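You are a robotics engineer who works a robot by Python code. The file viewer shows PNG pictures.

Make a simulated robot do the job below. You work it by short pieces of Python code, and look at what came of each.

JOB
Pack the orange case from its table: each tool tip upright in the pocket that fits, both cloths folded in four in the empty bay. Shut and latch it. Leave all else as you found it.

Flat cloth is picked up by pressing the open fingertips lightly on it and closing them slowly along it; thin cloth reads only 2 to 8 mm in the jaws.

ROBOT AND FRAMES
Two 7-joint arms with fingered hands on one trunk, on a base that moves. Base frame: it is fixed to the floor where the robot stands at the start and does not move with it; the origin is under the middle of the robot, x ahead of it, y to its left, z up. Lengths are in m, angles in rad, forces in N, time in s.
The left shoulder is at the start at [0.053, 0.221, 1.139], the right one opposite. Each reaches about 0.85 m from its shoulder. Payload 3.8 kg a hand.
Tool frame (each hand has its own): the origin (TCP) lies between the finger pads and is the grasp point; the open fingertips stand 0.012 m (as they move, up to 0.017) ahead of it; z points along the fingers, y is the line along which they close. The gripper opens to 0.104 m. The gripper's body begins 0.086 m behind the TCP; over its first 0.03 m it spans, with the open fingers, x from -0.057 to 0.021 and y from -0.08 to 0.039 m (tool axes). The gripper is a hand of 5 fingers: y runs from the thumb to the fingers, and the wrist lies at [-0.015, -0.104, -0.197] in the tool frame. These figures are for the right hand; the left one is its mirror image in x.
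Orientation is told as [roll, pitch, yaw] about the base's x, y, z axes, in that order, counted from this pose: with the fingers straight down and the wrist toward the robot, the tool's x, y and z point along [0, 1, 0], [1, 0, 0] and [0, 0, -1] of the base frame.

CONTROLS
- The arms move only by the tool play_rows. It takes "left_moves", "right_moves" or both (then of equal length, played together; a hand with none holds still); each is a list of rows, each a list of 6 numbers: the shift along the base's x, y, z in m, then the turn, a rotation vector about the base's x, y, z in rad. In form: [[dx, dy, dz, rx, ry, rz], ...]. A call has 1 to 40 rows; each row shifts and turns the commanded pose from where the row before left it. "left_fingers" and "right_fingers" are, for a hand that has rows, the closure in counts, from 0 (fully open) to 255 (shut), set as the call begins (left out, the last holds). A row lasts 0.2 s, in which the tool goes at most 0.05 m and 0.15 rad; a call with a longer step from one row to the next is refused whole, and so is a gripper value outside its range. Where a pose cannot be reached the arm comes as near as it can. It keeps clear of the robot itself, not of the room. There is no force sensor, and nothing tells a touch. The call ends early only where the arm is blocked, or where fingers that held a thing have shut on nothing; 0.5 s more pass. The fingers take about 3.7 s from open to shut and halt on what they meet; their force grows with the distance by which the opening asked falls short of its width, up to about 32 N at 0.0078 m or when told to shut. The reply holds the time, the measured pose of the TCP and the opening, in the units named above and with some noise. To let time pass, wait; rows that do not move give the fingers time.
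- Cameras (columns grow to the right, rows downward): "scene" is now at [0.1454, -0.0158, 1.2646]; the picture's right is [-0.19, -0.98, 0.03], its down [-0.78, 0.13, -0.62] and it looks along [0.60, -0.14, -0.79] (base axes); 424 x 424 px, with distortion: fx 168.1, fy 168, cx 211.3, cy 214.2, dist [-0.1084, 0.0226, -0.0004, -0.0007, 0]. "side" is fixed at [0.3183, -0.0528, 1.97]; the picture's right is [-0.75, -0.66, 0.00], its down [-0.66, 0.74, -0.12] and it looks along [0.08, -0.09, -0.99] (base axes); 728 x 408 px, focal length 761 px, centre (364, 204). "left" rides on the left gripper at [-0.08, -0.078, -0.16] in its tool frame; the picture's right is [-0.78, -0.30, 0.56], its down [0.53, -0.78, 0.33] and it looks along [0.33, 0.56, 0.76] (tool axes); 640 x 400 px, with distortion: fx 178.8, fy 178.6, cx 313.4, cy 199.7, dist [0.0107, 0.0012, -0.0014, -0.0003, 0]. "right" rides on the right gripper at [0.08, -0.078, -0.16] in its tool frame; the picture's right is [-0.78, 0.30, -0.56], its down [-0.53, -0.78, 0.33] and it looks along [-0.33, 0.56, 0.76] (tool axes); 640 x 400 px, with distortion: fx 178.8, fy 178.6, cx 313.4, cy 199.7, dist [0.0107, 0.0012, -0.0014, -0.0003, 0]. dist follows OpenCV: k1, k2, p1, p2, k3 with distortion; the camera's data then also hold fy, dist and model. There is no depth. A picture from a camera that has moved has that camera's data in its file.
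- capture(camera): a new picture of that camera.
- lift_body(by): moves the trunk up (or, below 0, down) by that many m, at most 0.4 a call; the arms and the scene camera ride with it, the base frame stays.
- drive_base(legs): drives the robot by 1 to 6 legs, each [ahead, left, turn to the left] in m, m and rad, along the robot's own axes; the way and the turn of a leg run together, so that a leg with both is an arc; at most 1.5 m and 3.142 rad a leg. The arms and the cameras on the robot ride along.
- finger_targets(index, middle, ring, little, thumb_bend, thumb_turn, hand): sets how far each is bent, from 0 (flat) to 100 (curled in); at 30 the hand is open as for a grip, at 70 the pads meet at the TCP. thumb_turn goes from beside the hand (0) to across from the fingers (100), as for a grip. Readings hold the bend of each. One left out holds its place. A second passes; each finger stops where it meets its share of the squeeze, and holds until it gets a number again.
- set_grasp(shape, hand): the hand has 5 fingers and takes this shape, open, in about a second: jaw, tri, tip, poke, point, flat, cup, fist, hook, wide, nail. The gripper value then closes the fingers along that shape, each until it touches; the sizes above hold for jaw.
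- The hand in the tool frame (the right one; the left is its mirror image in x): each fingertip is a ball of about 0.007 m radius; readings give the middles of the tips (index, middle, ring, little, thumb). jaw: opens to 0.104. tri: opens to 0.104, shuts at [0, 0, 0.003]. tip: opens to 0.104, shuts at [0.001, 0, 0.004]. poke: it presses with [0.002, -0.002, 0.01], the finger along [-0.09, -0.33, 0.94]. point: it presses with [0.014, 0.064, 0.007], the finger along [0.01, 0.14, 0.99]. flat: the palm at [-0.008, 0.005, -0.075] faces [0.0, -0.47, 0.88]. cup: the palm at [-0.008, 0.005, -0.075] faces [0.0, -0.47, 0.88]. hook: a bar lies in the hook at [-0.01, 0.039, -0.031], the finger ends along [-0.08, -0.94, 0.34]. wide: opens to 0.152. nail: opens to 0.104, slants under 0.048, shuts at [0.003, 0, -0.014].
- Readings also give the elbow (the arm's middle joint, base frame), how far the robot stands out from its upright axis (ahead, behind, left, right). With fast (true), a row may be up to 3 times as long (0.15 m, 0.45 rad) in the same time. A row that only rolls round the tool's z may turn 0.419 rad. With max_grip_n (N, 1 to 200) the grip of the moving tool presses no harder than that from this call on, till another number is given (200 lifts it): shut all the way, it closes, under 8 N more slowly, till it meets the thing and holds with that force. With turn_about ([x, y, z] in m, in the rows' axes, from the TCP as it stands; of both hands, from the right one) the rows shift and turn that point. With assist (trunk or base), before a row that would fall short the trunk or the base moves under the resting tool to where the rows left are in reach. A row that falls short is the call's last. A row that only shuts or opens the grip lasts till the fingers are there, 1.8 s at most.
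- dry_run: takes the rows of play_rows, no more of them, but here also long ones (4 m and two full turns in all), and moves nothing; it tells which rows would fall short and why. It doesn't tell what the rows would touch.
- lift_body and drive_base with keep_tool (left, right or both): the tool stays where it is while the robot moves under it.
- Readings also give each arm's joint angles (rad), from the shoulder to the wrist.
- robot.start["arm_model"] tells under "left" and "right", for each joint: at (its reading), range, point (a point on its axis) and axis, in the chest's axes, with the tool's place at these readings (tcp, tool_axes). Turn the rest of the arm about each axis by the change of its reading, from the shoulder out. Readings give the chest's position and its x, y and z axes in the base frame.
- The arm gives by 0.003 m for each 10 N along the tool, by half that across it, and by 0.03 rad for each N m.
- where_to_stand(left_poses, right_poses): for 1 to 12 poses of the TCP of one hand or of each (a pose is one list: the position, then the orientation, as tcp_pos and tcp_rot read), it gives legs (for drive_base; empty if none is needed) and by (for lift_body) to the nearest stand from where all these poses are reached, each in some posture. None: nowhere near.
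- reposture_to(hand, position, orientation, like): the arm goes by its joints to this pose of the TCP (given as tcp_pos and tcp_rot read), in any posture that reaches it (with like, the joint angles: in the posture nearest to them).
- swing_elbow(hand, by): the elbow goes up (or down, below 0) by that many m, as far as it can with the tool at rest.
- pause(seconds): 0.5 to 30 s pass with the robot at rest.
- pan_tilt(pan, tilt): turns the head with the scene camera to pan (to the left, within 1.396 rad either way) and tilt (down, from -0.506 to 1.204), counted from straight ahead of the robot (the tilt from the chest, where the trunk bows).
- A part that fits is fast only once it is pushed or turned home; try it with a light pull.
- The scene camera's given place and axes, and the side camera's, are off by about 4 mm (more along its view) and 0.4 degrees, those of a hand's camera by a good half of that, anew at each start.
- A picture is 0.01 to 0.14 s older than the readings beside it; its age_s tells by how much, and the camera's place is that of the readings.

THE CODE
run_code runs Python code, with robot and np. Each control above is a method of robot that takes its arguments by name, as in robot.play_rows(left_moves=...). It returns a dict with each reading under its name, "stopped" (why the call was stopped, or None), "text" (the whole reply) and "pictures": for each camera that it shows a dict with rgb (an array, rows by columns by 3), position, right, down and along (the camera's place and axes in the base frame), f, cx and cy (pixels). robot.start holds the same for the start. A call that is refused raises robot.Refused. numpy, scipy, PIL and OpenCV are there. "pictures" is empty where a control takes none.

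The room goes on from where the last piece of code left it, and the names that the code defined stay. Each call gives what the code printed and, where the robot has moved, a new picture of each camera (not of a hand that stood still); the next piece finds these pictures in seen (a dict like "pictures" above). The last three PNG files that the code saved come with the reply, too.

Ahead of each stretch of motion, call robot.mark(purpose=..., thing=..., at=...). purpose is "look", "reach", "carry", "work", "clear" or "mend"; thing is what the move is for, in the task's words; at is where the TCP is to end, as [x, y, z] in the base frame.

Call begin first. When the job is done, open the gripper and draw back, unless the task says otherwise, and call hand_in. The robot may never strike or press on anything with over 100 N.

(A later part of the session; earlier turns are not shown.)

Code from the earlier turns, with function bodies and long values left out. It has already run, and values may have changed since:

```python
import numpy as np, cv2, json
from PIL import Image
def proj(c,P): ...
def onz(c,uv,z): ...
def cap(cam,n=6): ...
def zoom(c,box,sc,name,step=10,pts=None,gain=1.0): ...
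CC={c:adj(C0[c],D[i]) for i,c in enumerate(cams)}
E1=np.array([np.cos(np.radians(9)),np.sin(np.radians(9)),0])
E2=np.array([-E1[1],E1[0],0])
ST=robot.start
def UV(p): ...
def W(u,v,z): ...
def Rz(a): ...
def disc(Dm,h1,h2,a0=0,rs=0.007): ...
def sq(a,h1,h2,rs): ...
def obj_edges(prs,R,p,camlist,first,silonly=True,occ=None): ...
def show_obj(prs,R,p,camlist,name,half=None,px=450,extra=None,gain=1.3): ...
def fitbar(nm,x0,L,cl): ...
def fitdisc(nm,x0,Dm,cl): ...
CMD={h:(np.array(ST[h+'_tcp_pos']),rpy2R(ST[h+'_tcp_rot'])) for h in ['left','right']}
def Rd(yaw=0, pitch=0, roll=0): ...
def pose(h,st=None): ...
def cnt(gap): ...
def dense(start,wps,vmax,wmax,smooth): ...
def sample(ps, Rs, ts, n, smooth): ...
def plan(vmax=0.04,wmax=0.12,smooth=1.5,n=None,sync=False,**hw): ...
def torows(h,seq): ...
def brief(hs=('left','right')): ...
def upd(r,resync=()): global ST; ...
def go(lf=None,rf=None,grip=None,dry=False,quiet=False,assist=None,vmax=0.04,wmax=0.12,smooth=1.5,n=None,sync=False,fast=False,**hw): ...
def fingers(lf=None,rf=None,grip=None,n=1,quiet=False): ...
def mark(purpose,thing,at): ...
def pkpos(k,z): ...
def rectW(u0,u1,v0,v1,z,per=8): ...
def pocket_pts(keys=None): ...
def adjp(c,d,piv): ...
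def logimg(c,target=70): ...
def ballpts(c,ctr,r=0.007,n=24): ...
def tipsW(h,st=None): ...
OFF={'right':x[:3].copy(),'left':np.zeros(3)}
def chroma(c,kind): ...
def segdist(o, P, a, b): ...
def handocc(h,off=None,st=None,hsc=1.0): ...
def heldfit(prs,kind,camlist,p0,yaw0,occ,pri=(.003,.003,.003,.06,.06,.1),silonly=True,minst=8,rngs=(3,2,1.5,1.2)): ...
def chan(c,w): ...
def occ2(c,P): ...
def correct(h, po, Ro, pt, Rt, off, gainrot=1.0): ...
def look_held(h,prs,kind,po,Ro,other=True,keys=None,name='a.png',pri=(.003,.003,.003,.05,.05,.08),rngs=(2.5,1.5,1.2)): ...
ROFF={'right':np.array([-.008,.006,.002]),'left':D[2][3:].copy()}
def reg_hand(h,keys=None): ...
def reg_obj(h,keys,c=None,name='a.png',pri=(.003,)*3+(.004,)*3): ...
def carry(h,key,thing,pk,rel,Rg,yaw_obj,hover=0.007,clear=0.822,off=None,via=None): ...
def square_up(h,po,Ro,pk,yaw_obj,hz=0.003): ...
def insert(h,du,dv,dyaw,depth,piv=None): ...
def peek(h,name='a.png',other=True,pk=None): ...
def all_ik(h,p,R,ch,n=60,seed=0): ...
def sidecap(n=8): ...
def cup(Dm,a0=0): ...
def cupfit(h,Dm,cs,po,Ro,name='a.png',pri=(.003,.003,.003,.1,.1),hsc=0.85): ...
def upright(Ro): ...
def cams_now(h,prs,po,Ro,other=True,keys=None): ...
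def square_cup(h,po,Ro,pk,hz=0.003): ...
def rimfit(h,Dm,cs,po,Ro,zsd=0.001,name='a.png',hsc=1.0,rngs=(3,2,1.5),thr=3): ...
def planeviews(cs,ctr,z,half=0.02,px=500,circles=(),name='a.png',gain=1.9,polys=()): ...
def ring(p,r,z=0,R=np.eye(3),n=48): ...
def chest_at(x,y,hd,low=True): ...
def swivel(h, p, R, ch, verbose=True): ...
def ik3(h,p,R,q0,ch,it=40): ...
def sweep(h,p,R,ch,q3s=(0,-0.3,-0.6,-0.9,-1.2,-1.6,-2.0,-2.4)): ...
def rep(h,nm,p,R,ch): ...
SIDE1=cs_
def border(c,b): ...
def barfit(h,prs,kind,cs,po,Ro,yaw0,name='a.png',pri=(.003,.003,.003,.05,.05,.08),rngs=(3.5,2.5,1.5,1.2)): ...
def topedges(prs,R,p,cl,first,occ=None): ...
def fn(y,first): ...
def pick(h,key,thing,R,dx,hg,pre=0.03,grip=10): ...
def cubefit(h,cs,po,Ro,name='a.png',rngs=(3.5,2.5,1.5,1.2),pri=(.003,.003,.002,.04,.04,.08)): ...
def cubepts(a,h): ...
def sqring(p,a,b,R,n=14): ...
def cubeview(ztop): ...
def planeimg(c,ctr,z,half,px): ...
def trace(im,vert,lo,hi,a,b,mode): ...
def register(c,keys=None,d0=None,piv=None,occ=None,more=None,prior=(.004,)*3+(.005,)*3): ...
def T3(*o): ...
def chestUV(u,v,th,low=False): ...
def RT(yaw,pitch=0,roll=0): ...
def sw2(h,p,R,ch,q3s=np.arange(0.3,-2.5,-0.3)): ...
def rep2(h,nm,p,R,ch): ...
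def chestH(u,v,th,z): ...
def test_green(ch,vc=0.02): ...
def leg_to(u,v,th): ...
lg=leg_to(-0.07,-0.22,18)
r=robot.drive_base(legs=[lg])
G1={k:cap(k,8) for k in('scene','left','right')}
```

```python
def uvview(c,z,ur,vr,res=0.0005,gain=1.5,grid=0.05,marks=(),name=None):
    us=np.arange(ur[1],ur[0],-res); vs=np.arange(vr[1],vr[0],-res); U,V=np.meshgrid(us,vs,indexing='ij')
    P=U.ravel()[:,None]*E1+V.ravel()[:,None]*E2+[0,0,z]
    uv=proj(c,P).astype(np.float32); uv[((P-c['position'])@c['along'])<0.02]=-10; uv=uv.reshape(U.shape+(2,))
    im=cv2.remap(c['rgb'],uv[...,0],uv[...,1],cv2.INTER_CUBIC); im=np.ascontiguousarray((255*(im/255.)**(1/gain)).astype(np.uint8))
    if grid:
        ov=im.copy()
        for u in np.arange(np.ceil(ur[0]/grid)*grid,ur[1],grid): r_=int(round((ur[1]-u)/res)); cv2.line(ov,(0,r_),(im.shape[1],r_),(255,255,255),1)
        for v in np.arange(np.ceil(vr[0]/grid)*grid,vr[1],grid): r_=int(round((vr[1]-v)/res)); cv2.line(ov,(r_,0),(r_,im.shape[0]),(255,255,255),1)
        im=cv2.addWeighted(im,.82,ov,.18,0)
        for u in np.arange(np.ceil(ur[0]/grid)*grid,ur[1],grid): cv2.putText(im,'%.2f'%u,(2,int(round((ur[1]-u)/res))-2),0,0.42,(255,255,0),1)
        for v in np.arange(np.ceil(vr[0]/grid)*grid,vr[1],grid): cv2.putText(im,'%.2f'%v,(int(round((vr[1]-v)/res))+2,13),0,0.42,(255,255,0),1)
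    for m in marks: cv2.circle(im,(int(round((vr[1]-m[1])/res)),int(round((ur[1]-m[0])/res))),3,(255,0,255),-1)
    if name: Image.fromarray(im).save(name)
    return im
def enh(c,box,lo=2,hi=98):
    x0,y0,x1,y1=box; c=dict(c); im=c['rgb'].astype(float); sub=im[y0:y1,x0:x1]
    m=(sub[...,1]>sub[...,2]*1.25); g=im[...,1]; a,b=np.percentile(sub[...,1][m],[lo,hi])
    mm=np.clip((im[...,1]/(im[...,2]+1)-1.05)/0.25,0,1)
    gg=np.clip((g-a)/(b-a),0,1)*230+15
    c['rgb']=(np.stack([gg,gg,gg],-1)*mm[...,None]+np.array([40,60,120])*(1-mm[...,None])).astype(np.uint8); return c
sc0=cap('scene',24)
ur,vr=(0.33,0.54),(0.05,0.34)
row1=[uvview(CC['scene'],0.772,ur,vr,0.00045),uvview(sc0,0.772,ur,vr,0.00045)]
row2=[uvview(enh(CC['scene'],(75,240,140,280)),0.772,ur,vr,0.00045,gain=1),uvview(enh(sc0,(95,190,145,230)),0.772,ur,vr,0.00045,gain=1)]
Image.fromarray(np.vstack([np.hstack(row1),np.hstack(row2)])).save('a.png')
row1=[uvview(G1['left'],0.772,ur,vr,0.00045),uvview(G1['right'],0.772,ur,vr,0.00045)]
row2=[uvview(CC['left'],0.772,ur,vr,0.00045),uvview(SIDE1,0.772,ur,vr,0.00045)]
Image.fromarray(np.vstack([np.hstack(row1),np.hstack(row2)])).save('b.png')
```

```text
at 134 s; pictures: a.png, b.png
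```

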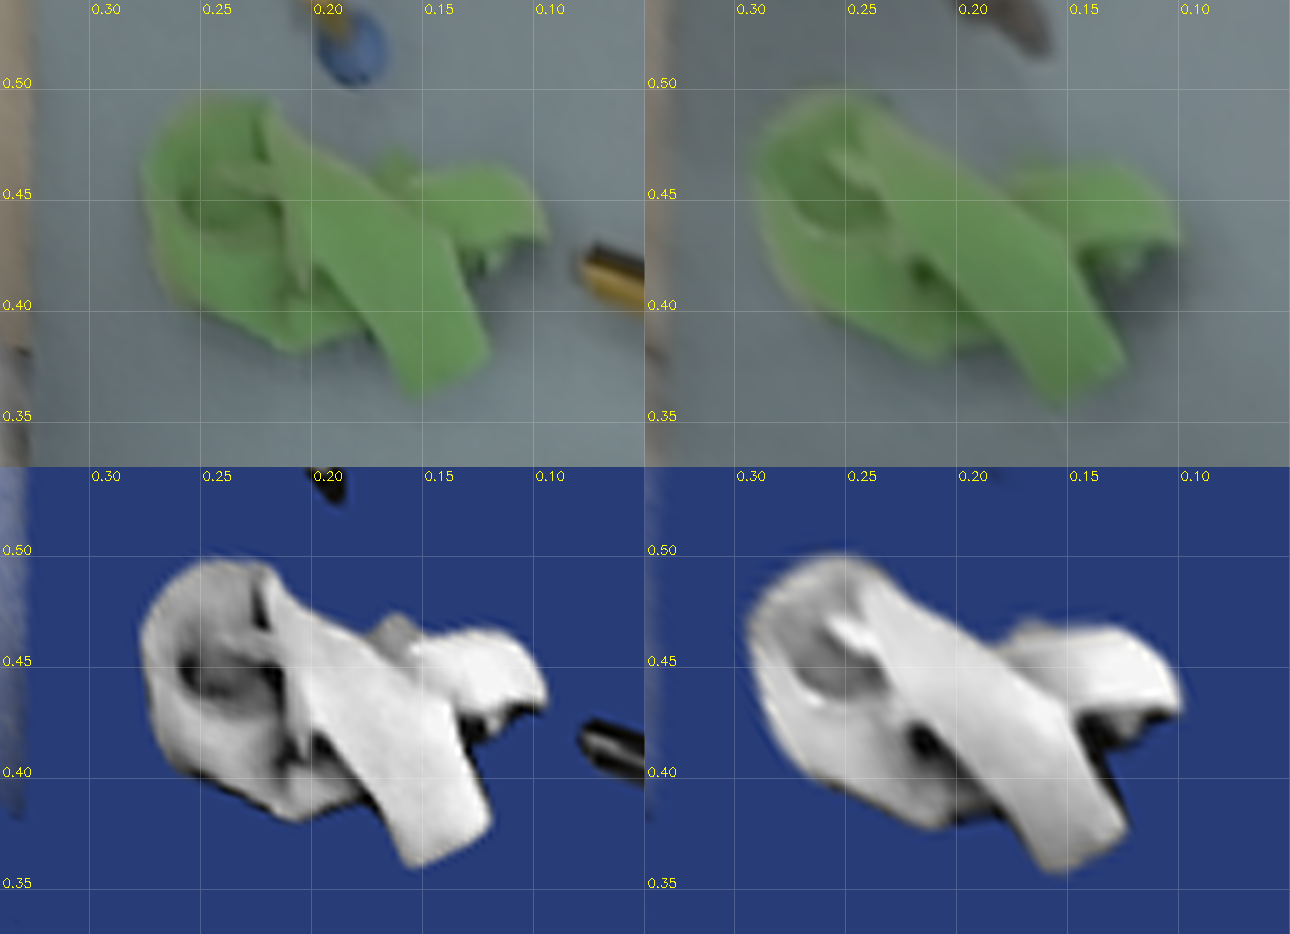

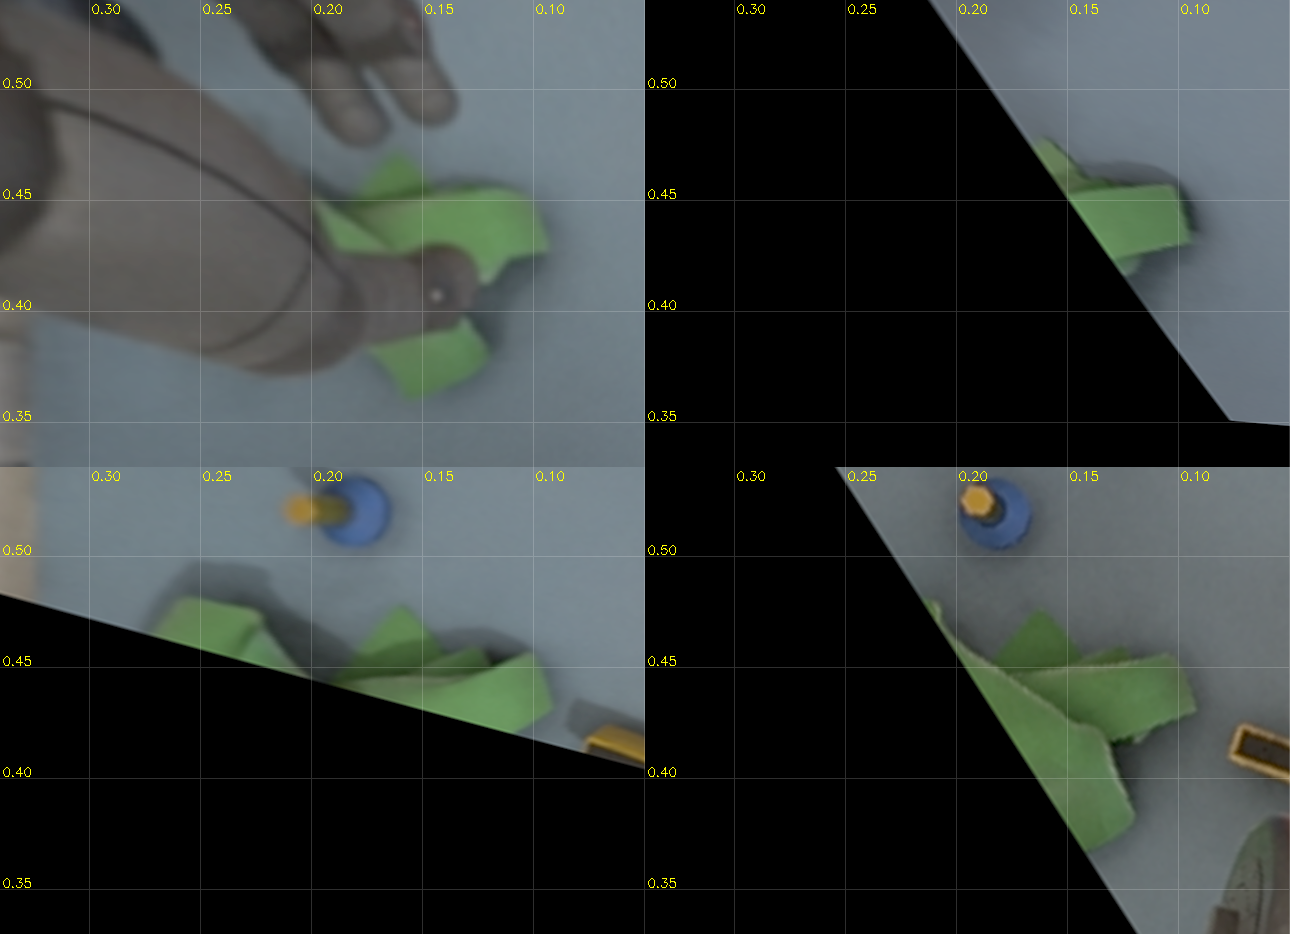

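```python
PR=W(0.43,0.045,0.835); PL=W(0.37,0.185,0.875)
kw=dict(right=[(W(0.47,-0.15,0.89),RT(52)),(PR,RT(60))],left=[(PL,RT(-5))],sync=True)
go(dry=True,**kw)
```

```text
Traceback (most recent call last):
  File "code102", line 3, in <module>
    go(dry=True,**kw)
    ~~^^^^^^^^^^^^^^^
  File "code14", line 48, in go
    seqs=plan(vmax,wmax,smooth,n,sync,**hw); N=len(next(iter(seqs.values())))
  File "code14", line 29, in plan
    dt=np.max([np.diff(d[2]) for d in D.values()],0); ts=np.r_[0,np.cumsum(dt)]
ValueError: setting an array element with a sequence. The requested array has an inhomogeneous shape after 1 dimensions. The detected shape was (2,) + inhomogeneous part.
at 134 s; pictures: none, as the robot has not moved
```

```python
kw=dict(right=[(W(0.47,-0.15,0.89),RT(52)),(PR,RT(60))],left=[(PL,RT(-5))])
go(dry=True,**kw)
```

```text
right rows 12 model err 0.0000 q [ 1.14  0.18 -1.12  1.41  0.74 -1.14  0.33] elbow [ 0.35   -0.3145  0.9877] max elbow v -0.365
left rows 12 model err 0.0000 q [ 0.59  0.84 -0.33  1.88  0.93 -1.3   0.08] elbow [-0.0807  0.2288  0.9684] max elbow v 0.239
['every row is in reach']
at 134 s; pictures: scene, side
```

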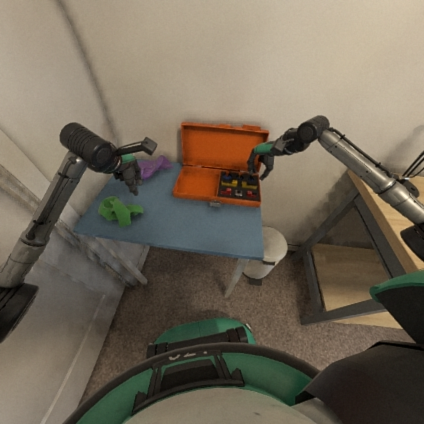

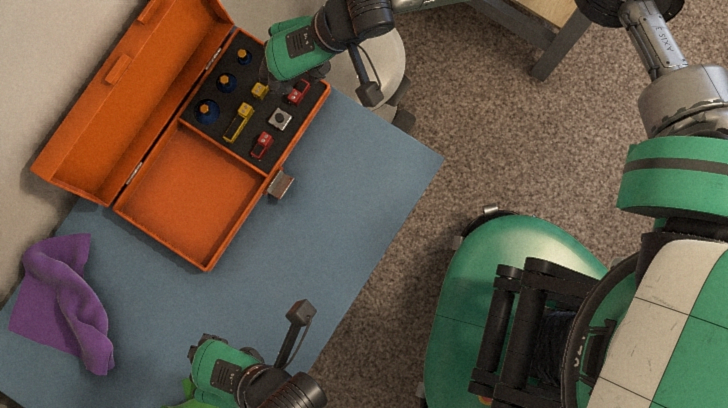

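```python
mark('reach','green cloth',PR)
go(lf=cnt(0.045),rf=cnt(0.045),**kw)
G2={k:cap(k,10) for k in('scene','left','right')}; G2['side']=sidecap()
def crop(c,P,half,px,gain=1.5,step=10):
    uv=proj(c,np.array(P))[0]; H,Wd=c['rgb'].shape[:2]
    x0=int(np.clip(uv[0]-half,0,Wd-2*half)); y0=int(np.clip(uv[1]-half,0,H-2*half))
    return zoom(c,(x0,y0,x0+2*half,y0+2*half),px/(2*half),'tmp.png',step=step,gain=gain)
import os
a=crop(G2['right'],W(0.42,0.15,0.78),80,800); b=crop(G2['left'],W(0.42,0.15,0.78),80,800)
os.remove('tmp.png')
Image.fromarray(a).save('a.png'); Image.fromarray(b).save('b.png')
```

```text
right tcp [0.417  0.1116 0.8356] uv [0.4293 0.045 ] rpy [-0.2  0.2 68.8] err mm [-0.7 -0.1  0.6] gap 0.044 elb [ 0.347  -0.3129  0.9861] v=-0.363 q [1.126, 0.169, -1.105, 1.415, 0.723, -1.157, 0.325]
left tcp [0.3362 0.2407 0.875 ] uv [0.3697 0.1851] rpy [0.1 0.  4.2] err mm [-0.3  0.1  0. ] gap 0.044 elb [-0.08    0.2271  0.967 ] v=0.237 q [0.588, 0.833, -0.321, 1.887, 0.92, -1.307, 0.084]
t 136.8 chest [-0.0207, -0.225, 1.1446] base [-0.0352, -0.2312, 0.468] stopped: None
at 137 s; pictures: scene, right, left, side, a.png, b.png
```

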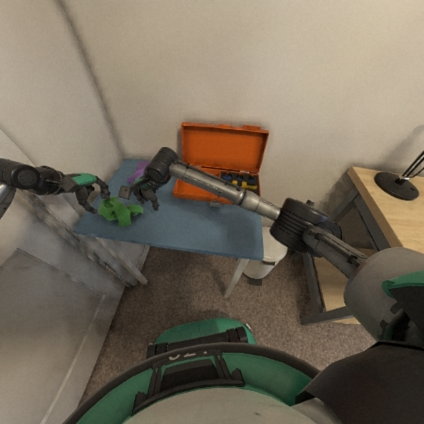

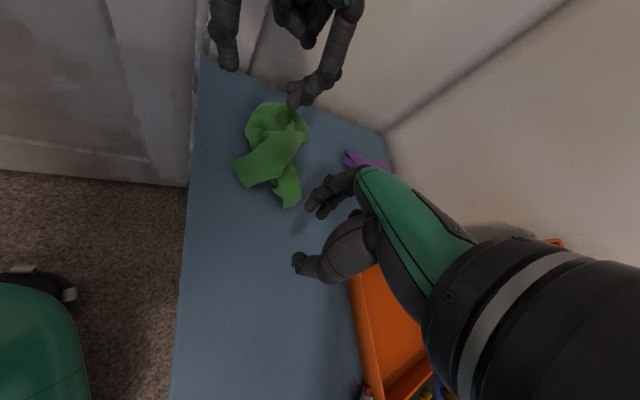

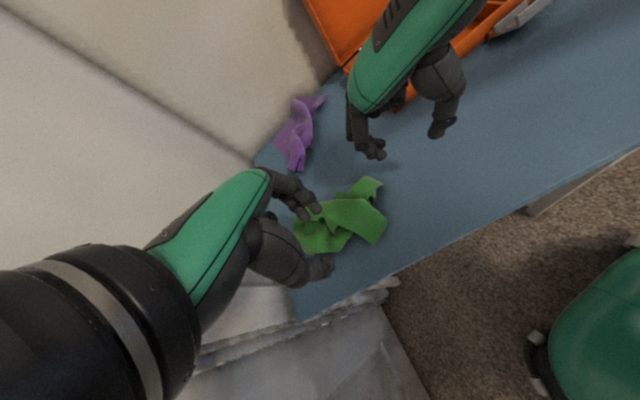

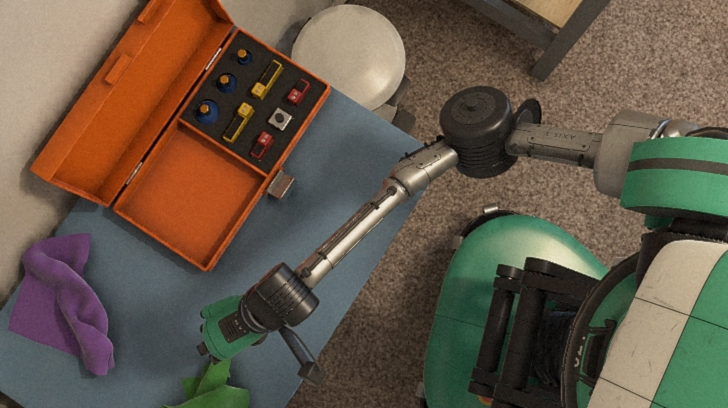

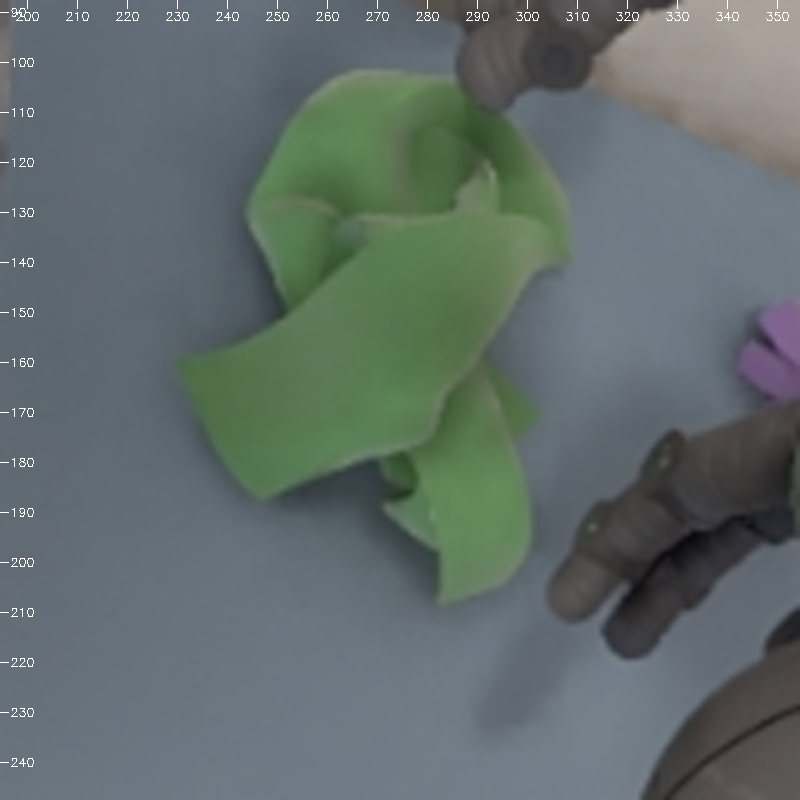

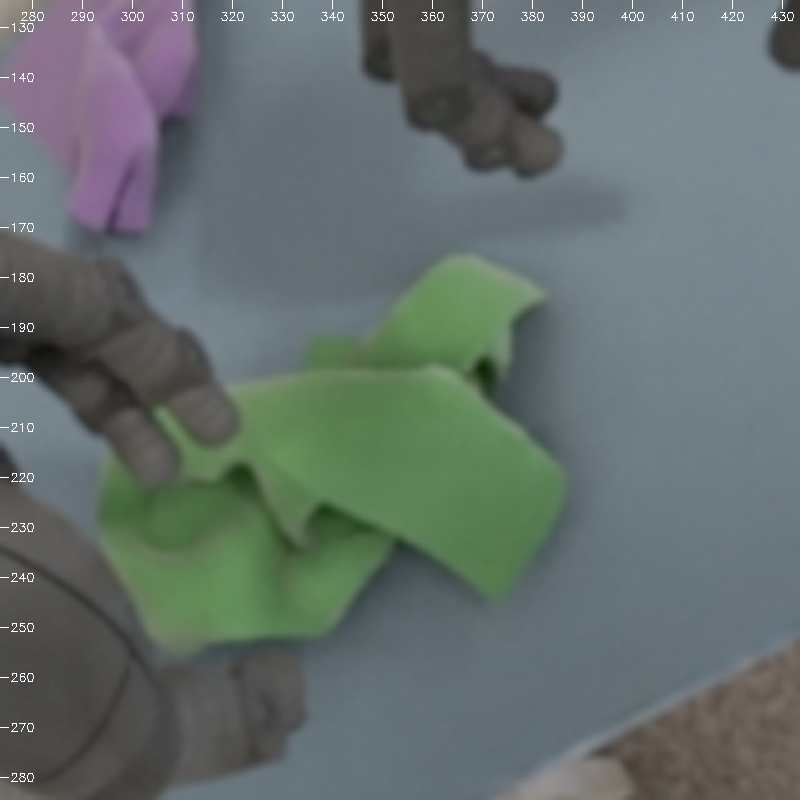

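```python
cr=cap('right',30); cl=cap('left',30)
def sharp(c,s=1.0,a=1.5):
    c=dict(c); im=c['rgb'].astype(np.float32); c['rgb']=np.clip(im+a*(im-cv2.GaussianBlur(im,(0,0),s)),0,255).astype(np.uint8); return c
def stretch(im,lo=1,hi=99.5):
    a,b=np.percentile(im,[lo,hi]); return np.clip((im.astype(float)-a)/(b-a)*255,0,255).astype(np.uint8)
a=zoom(sharp(cr),(222,95,318,215),9,'a.png'); Image.fromarray(stretch(a)).save('a.png')
b=zoom(sharp(cl),(288,168,395,262),10,'b.png'); Image.fromarray(stretch(b)).save('b.png')
def hc(h,c): return adjp(c,np.r_[OFF[h],ROFF[h]],pose(h)[0])
print(OFF,ROFF)
crr,clr=hc('right',cr),hc('left',cl)
for nm,ur_,ul_ in [('B',(230,160),(373,245)),('B2',(246,187),(387,221)),('C',(283,208),(383,183.5)),('C2',(298,202),(366,175.5)),('A',(302,171),(336,192)),('P',(271,189),(374,202)),('ridge',(280,175),(362,198))]:
    print(nm,end=' '); T3((crr,ur_),(clr,ul_))
```

```text
{'right': array([ 0.0009,  0.0037, -0.0011]), 'left': array([0.0021, 0.0002, 0.0006])} {'right': array([-0.0172,  0.0037,  0.0024]), 'left': array([-0.018, -0.003,  0.002])}
B [0.3609 0.159 ] 0.767 [0.7, 0.5]
B2 [0.3804 0.123 ] 0.766 [1.2, 0.8]
C [0.4285 0.0938] 0.775 [0.4, 0.3]
C2 [0.4571 0.1055] 0.774 [1.1, 0.7]
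A [0.4747 0.1645] 0.766 [0.2, 0.2]
P [0.4128 0.1211] 0.774 [0.7, 0.4]
ridge [0.415  0.1303] 0.802 [0.4, 0.3]
at 137 s; pictures: a.png, b.png
```

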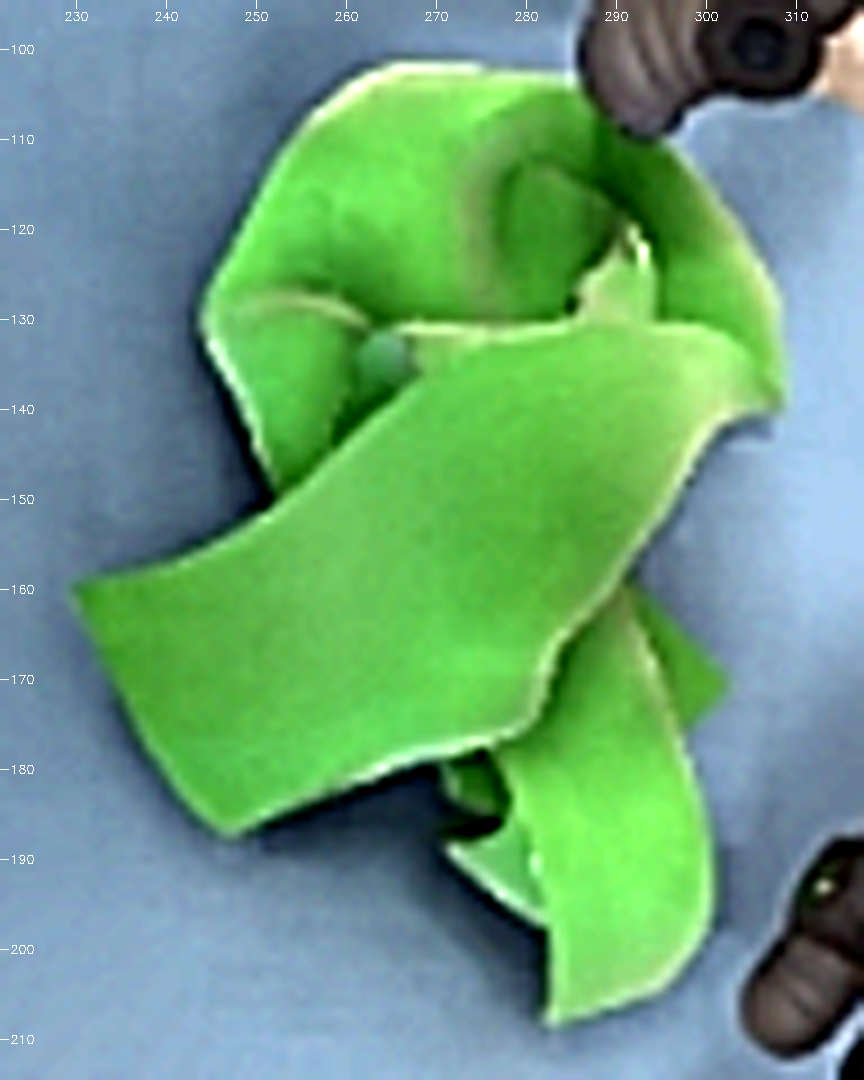

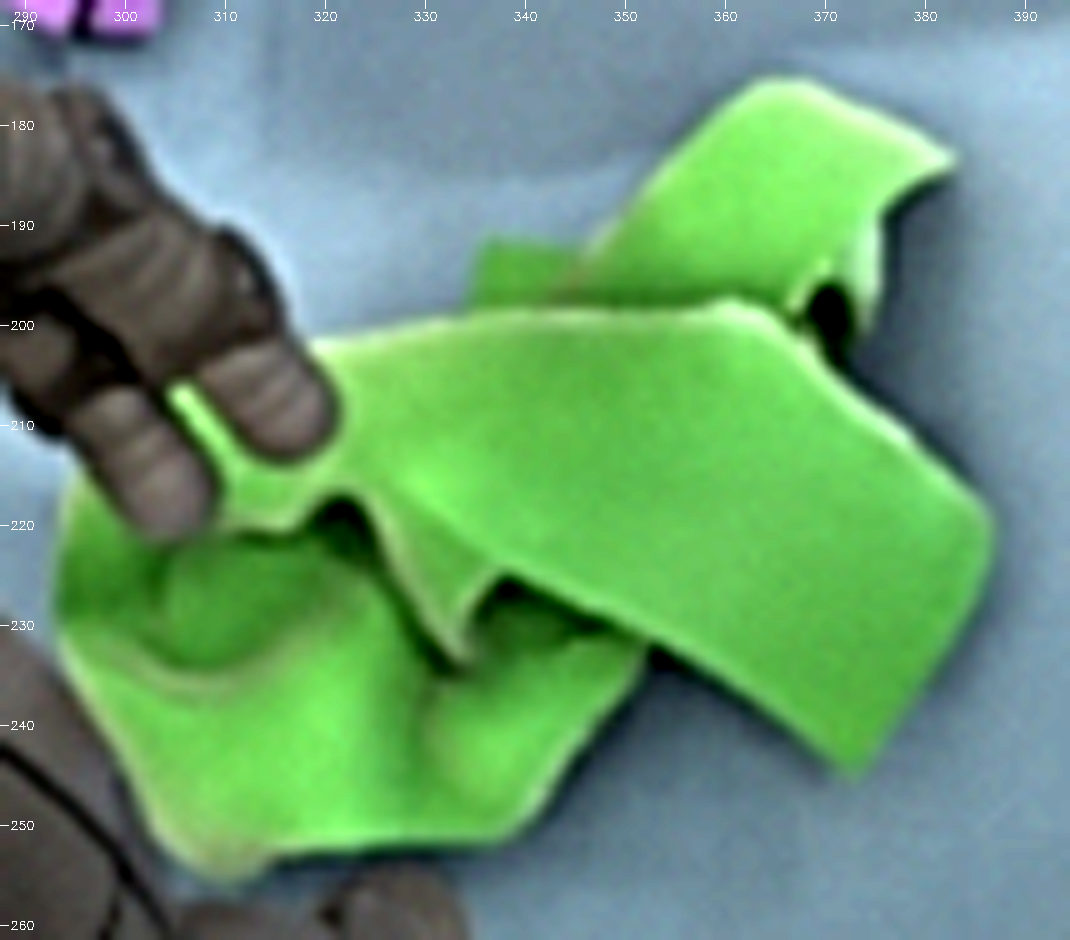

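```python
PB=W(0.3765,0.159,0.7725)-[0.001,0,0]
mark('reach','green cloth',PB)
go(left=[(PB+[0,0,0.04],RT(0,5)),(PB+[0,0,0.007],None,0.015)],lf=cnt(0.034))
def look2(P,half=70,px=640,names=('left','right'),n=8,name='a.png',gain=1.5):
    ims=[]; out={}
    for k in names:
        c=sidecap(n) if k=='side' else cap(k,n)
        if k in('left','right'): c=hc(k,c)
        out[k]=c; uv=proj(c,np.array(P))[0]; H,Wd=c['rgb'].shape[:2]; hf=half if k!='scene' else half//2+10
        x0=int(np.clip(uv[0]-hf,0,Wd-2*hf)); y0=int(np.clip(uv[1]-hf,0,H-2*hf))
        im=zoom(sharp(c,1.0,0.8),(x0,y0,x0+2*hf,y0+2*hf),px/(2*hf),name,step=10 if hf<80 else 20,gain=gain); ims.append(cv2.resize(im,(px,px)))
    if len(ims)==4: im=np.vstack([np.hstack(ims[:2]),np.hstack(ims[2:])])
    else: im=np.hstack(ims)
    Image.fromarray(im).save(name); return out
L=look2(PB,60); print(UV(tipsW('left')),tipsW('left')[:,2],ST['left_bend'])
```

```text
left tcp [0.3459 0.2158 0.7793] uv [0.3754 0.159 ] rpy [-0.1 -5.1  8.9] err mm [-0.1 -0.1 -0.2] gap 0.0337 elb [-0.104  0.195  0.93 ] v=0.209 q [0.377, 0.75, -0.375, 1.868, 0.661, -1.023, 0.195]
t 138.4 chest [-0.0207, -0.225, 1.1447] base [-0.0352, -0.2312, 0.468] stopped: None
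[[0.3998 0.1499]
 [0.3994 0.1687]
 [0.3644 0.1835]
 [0.3608 0.1951]
 [0.35   0.159 ]] [0.7774 0.7773 0.8332 0.8395 0.7736] [57.0, 57.0, 95.0, 96.0, 57.0, 100.0]
at 139 s; pictures: scene, left, side, a.png
```

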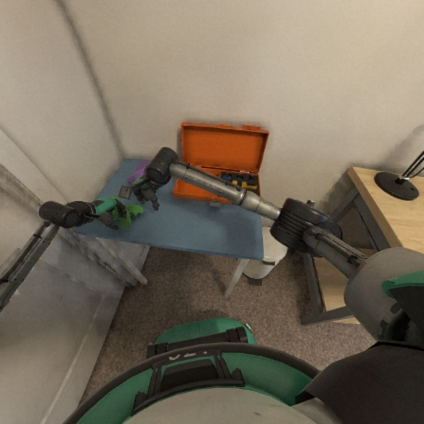

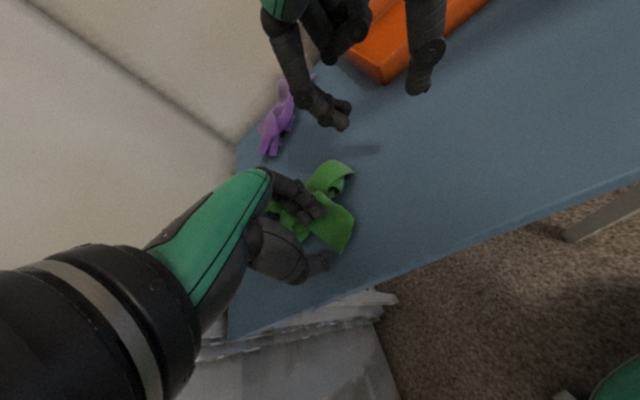

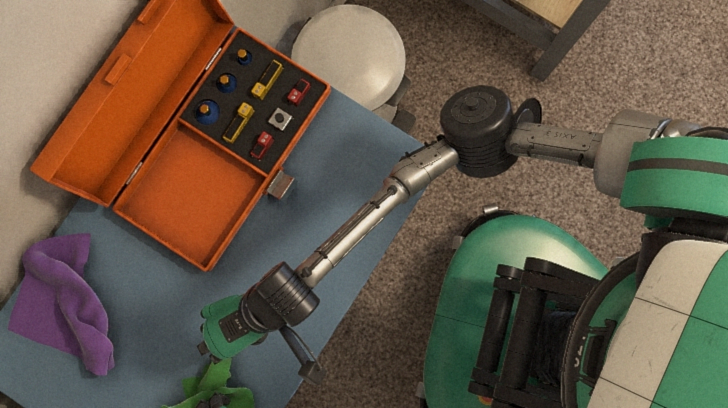

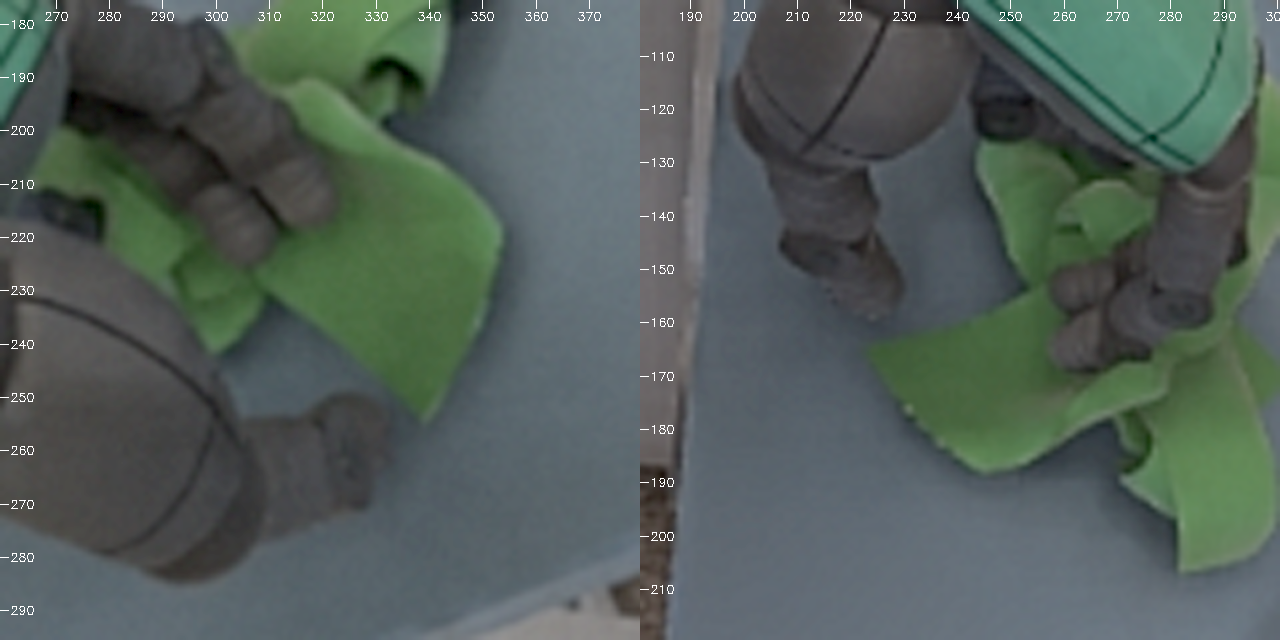

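```python
Bn=T3((L['left'],(339.5,254.5)),(L['right'],(223,164.5)))
B2n=T3((L['left'],(353.5,220)),(L['right'],(245,188)))
print(UV(onz(L['left'],np.array([307,226.]),0.768)),UV(onz(L['right'],np.array([254,154.]),0.768)))
tw=tipsW('left')+OFF['left']
print(proj(L['right'],tw).round(1),proj(L['left'],tw).round(1))
```

```text
[0.3534 0.1512] 0.763 [1.9, 1.2]
[0.3814 0.1229] 0.76 [1.6, 1.0]
[[0.3999 0.1747]] [[0.3935 0.1757]]
[[262.8 167.9]
 [261.9 156. ]
 [246.8 111.6]
 [244.6  97.5]
 [222.6 155.9]] [[318.4 211.4]
 [305.8 219.8]
 [262.4 240.1]
 [247.3 248.4]
 [326.3 256.4]]
at 139 s; pictures: none, as the robot has not moved
```

```python
PB2=PB+W(0.0,-0.0035,0)
go(left=[(PB2,RT(8,5),0.004)]); print(ST['left_bend'],np.array(ST['left_fingertips'])[[0,1,4]])
e=pose('left')[0][2]-CMD['left'][0][2]
L0=look2(PB,50,name='b.png')
```

```text
left tcp [0.3465 0.2129 0.7737] uv [0.3755 0.1561] rpy [-0.2 -5.2 17. ] err mm [-0.   0.4  1.2] gap 0.0341 elb [-0.1012  0.182   0.9179] v=0.196 q [0.349, 0.695, -0.372, 1.894, 0.489, -1.072, 0.367]
t 140.2 chest [-0.0209, -0.2252, 1.1447] base [-0.0352, -0.2312, 0.468] stopped: None
[57.0, 57.0, 95.0, 96.0, 57.0, 100.0] [[-0.0091  0.0242  0.0041]
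 [ 0.0088  0.0244  0.0032]
 [-0.0001 -0.0258  0.0034]]
at 140 s; pictures: scene, left, side, b.png
```

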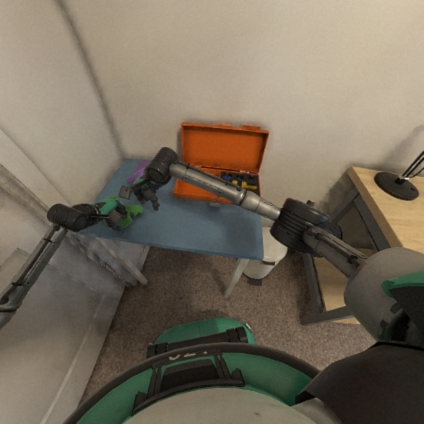

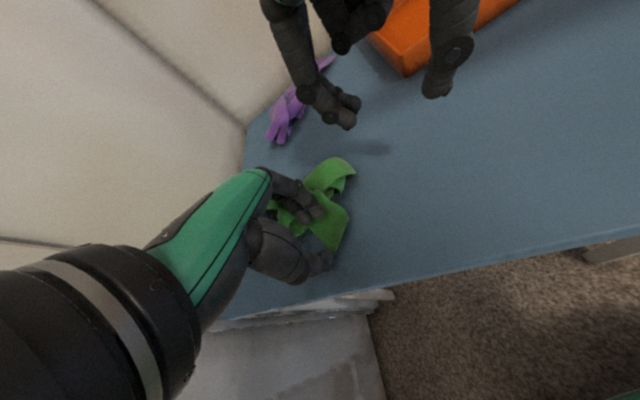

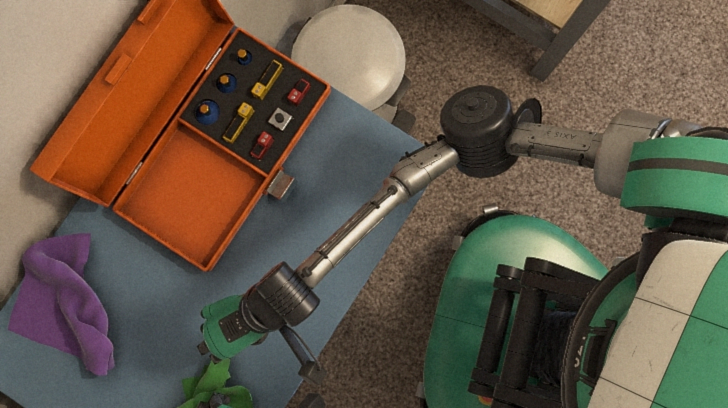

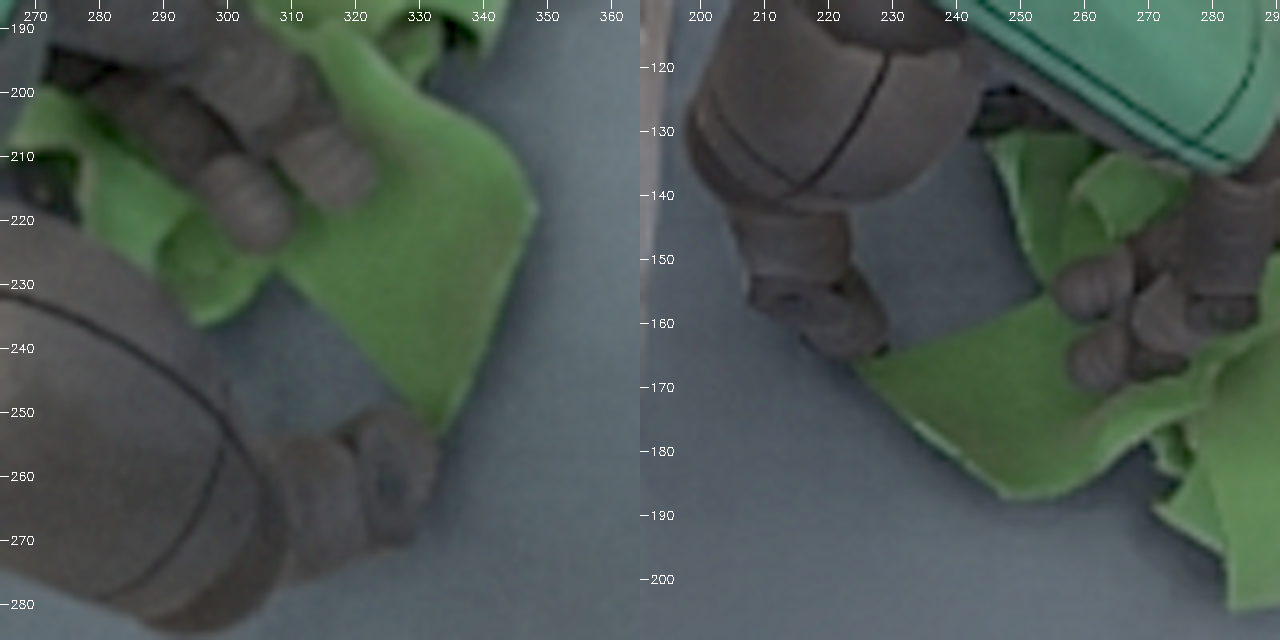

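```python
mark('work','green cloth',PB2)
fingers(lf=255,grip=25)
L0=look2(PB,50,name='b.png')
```

```text
left gap 0.0 bend [70.0, 72.0, 99.0, 100.0, 70.0, 100.0] tips [[-0.0096, 0.0006, 0.0045], [0.0097, -0.0006, 0.0035], [0.0251, -0.0074, -0.0603], [0.0369, -0.008, -0.0673], [-0.0016, -0.0005, 0.0026]] err [0.1 0.5 0.1] t 142.7 None
at 147 s; pictures: scene, left, side, b.png
```

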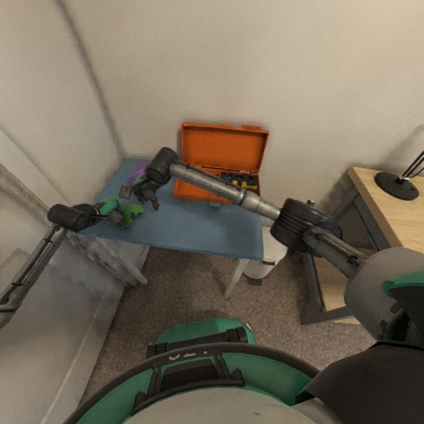

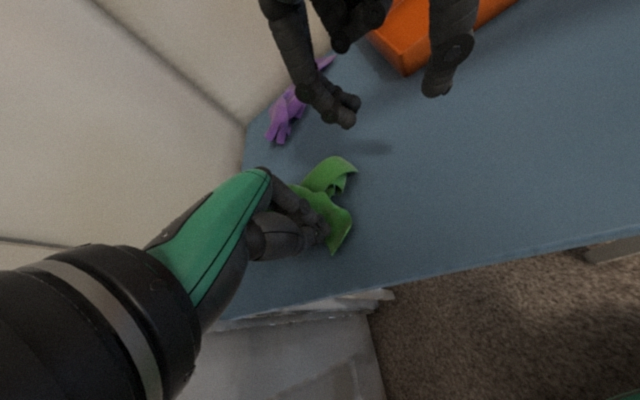

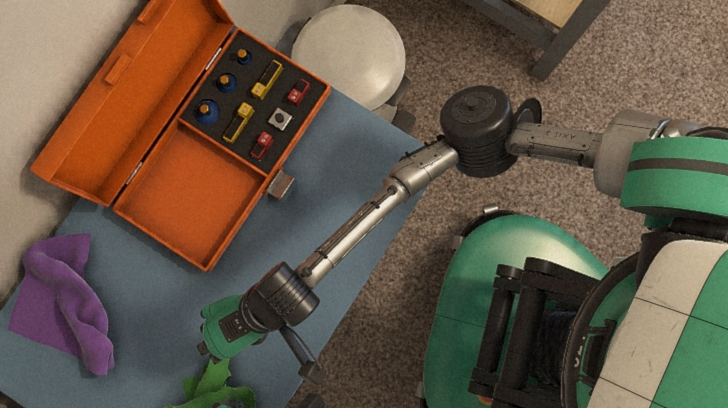

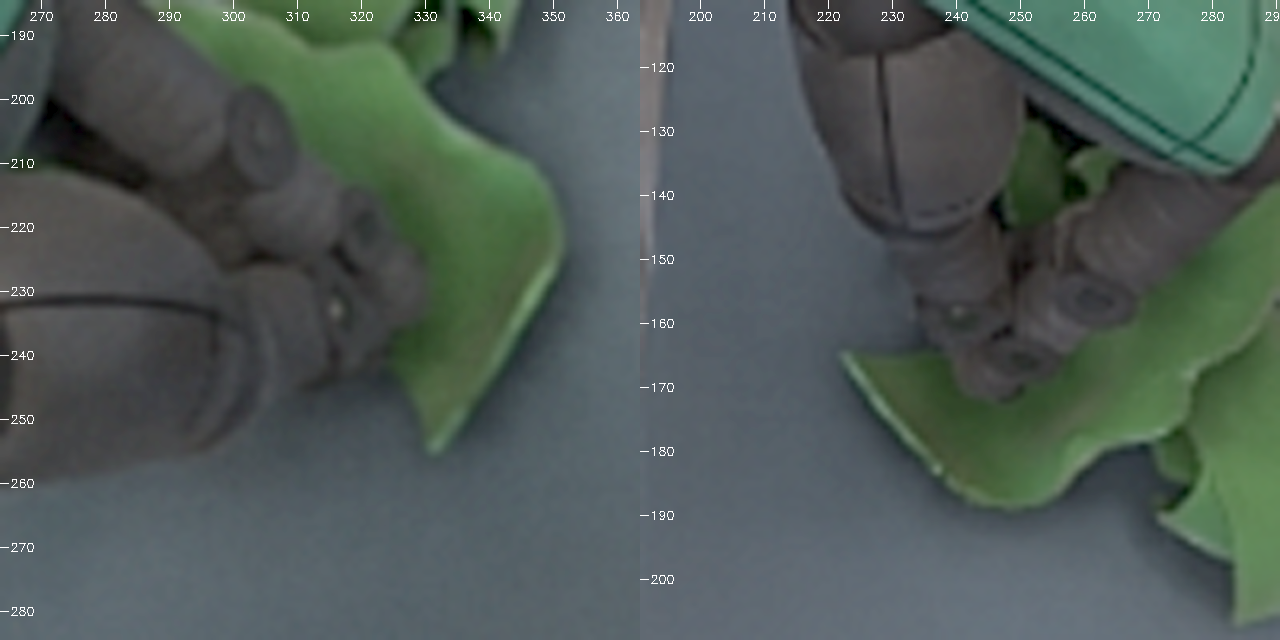

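```python
try:
    go(left=[(PB2+[0,0,0.015],None,0.008)])
except RuntimeError as e: print(e)
L0=look2(PB,50,name='b.png',n=4)
```

```text
left tcp [0.3468 0.2131 0.788 ] uv [0.3759 0.1562] rpy [-0.2 -5.2 17. ] err mm [0.3 0.6 0.5] gap 0.0 elb [-0.0989  0.1851  0.92  ] v=0.198 q [0.365, 0.702, -0.363, 1.92, 0.504, -1.108, 0.37]
t 150.2 chest [-0.0206, -0.2249, 1.1446] base [-0.0352, -0.2312, 0.468] stopped: None
at 151 s; pictures: scene, left, side, b.png
```

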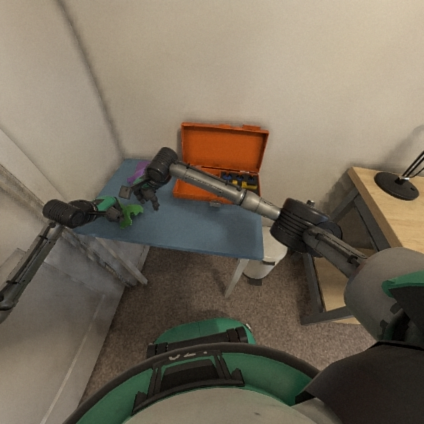

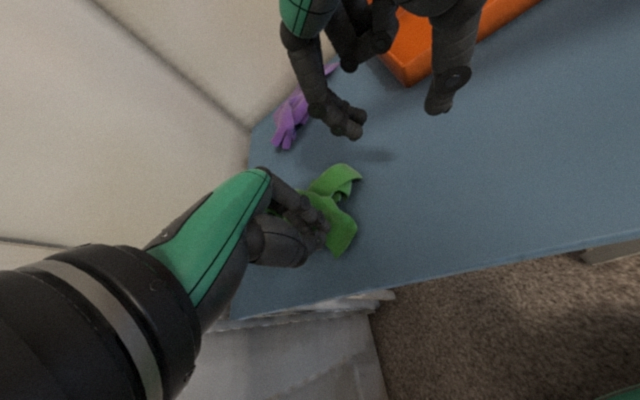

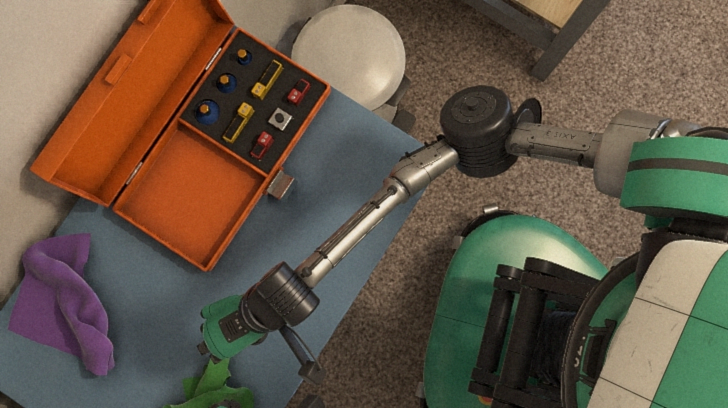

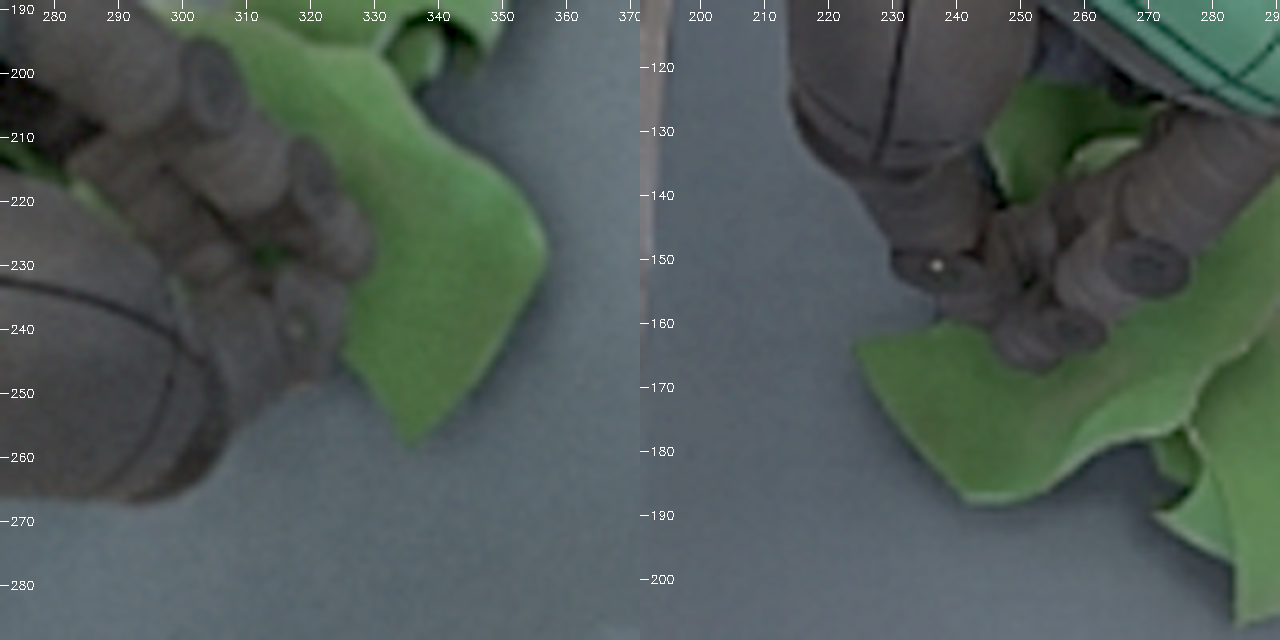

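```python
Bn=T3((L0['left'],(336,258.5)),(L0['right'],(224,163)))
B2n=T3((L0['left'],(357,228)),(L0['right'],(242.5,187.5)))
mark('mend','green cloth',W(0.383,0.153,0.770))
PB3=W(0.383,0.1525,0.770)-[0.001,0,0]
go(left=[(PB3+[0,0,0.019],RT(3,2))],lf=cnt(0.029),n=6)
print(ST['left_finger_gap'],UV(tipsW('left'))[[0,1,4]])
go(left=[(PB3,None,0.006)]); print(ST['left_bend'],np.array(ST['left_fingertips'])[[0,1,4]])
L0=look2(PB,50,name='b.png',n=4)
```

```text
[0.3547 0.1534] 0.763 [1.8, 1.2]
[0.3759 0.119 ] 0.77 [1.6, 1.1]
left tcp [0.3534 0.2106 0.7892] uv [0.382  0.1527] rpy [ 0.  -1.8 11.9] err mm [-0.   0.1  0.2] gap 0.0299 elb [-0.082   0.1919  0.927 ] v=0.202 q [0.449, 0.7, -0.4, 1.857, 0.613, -1.15, 0.257]
t 152.2 chest [-0.0206, -0.2249, 1.1446] base [-0.0352, -0.2312, 0.468] stopped: None
0.0299 [[0.4036 0.1445]
 [0.4037 0.1624]
 [0.3589 0.1517]]
left tcp [0.3543 0.2109 0.7735] uv [0.3829 0.1529] rpy [ 0.1 -2.2 11.9] err mm [0.9 0.4 3.5] gap 0.0297 elb [-0.084   0.1879  0.923 ] v=0.199 q [0.431, 0.689, -0.41, 1.827, 0.593, -1.103, 0.248]
t 153.5 chest [-0.0213, -0.2256, 1.1447] base [-0.0352, -0.2312, 0.468] stopped: None
[59.0, 59.0, 95.0, 96.0, 58.0, 100.0] [[-0.0086  0.0209  0.0032]
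 [ 0.0088  0.0202  0.0036]
 [ 0.0001 -0.0232  0.0028]]
at 154 s; pictures: scene, left, side, b.png
```

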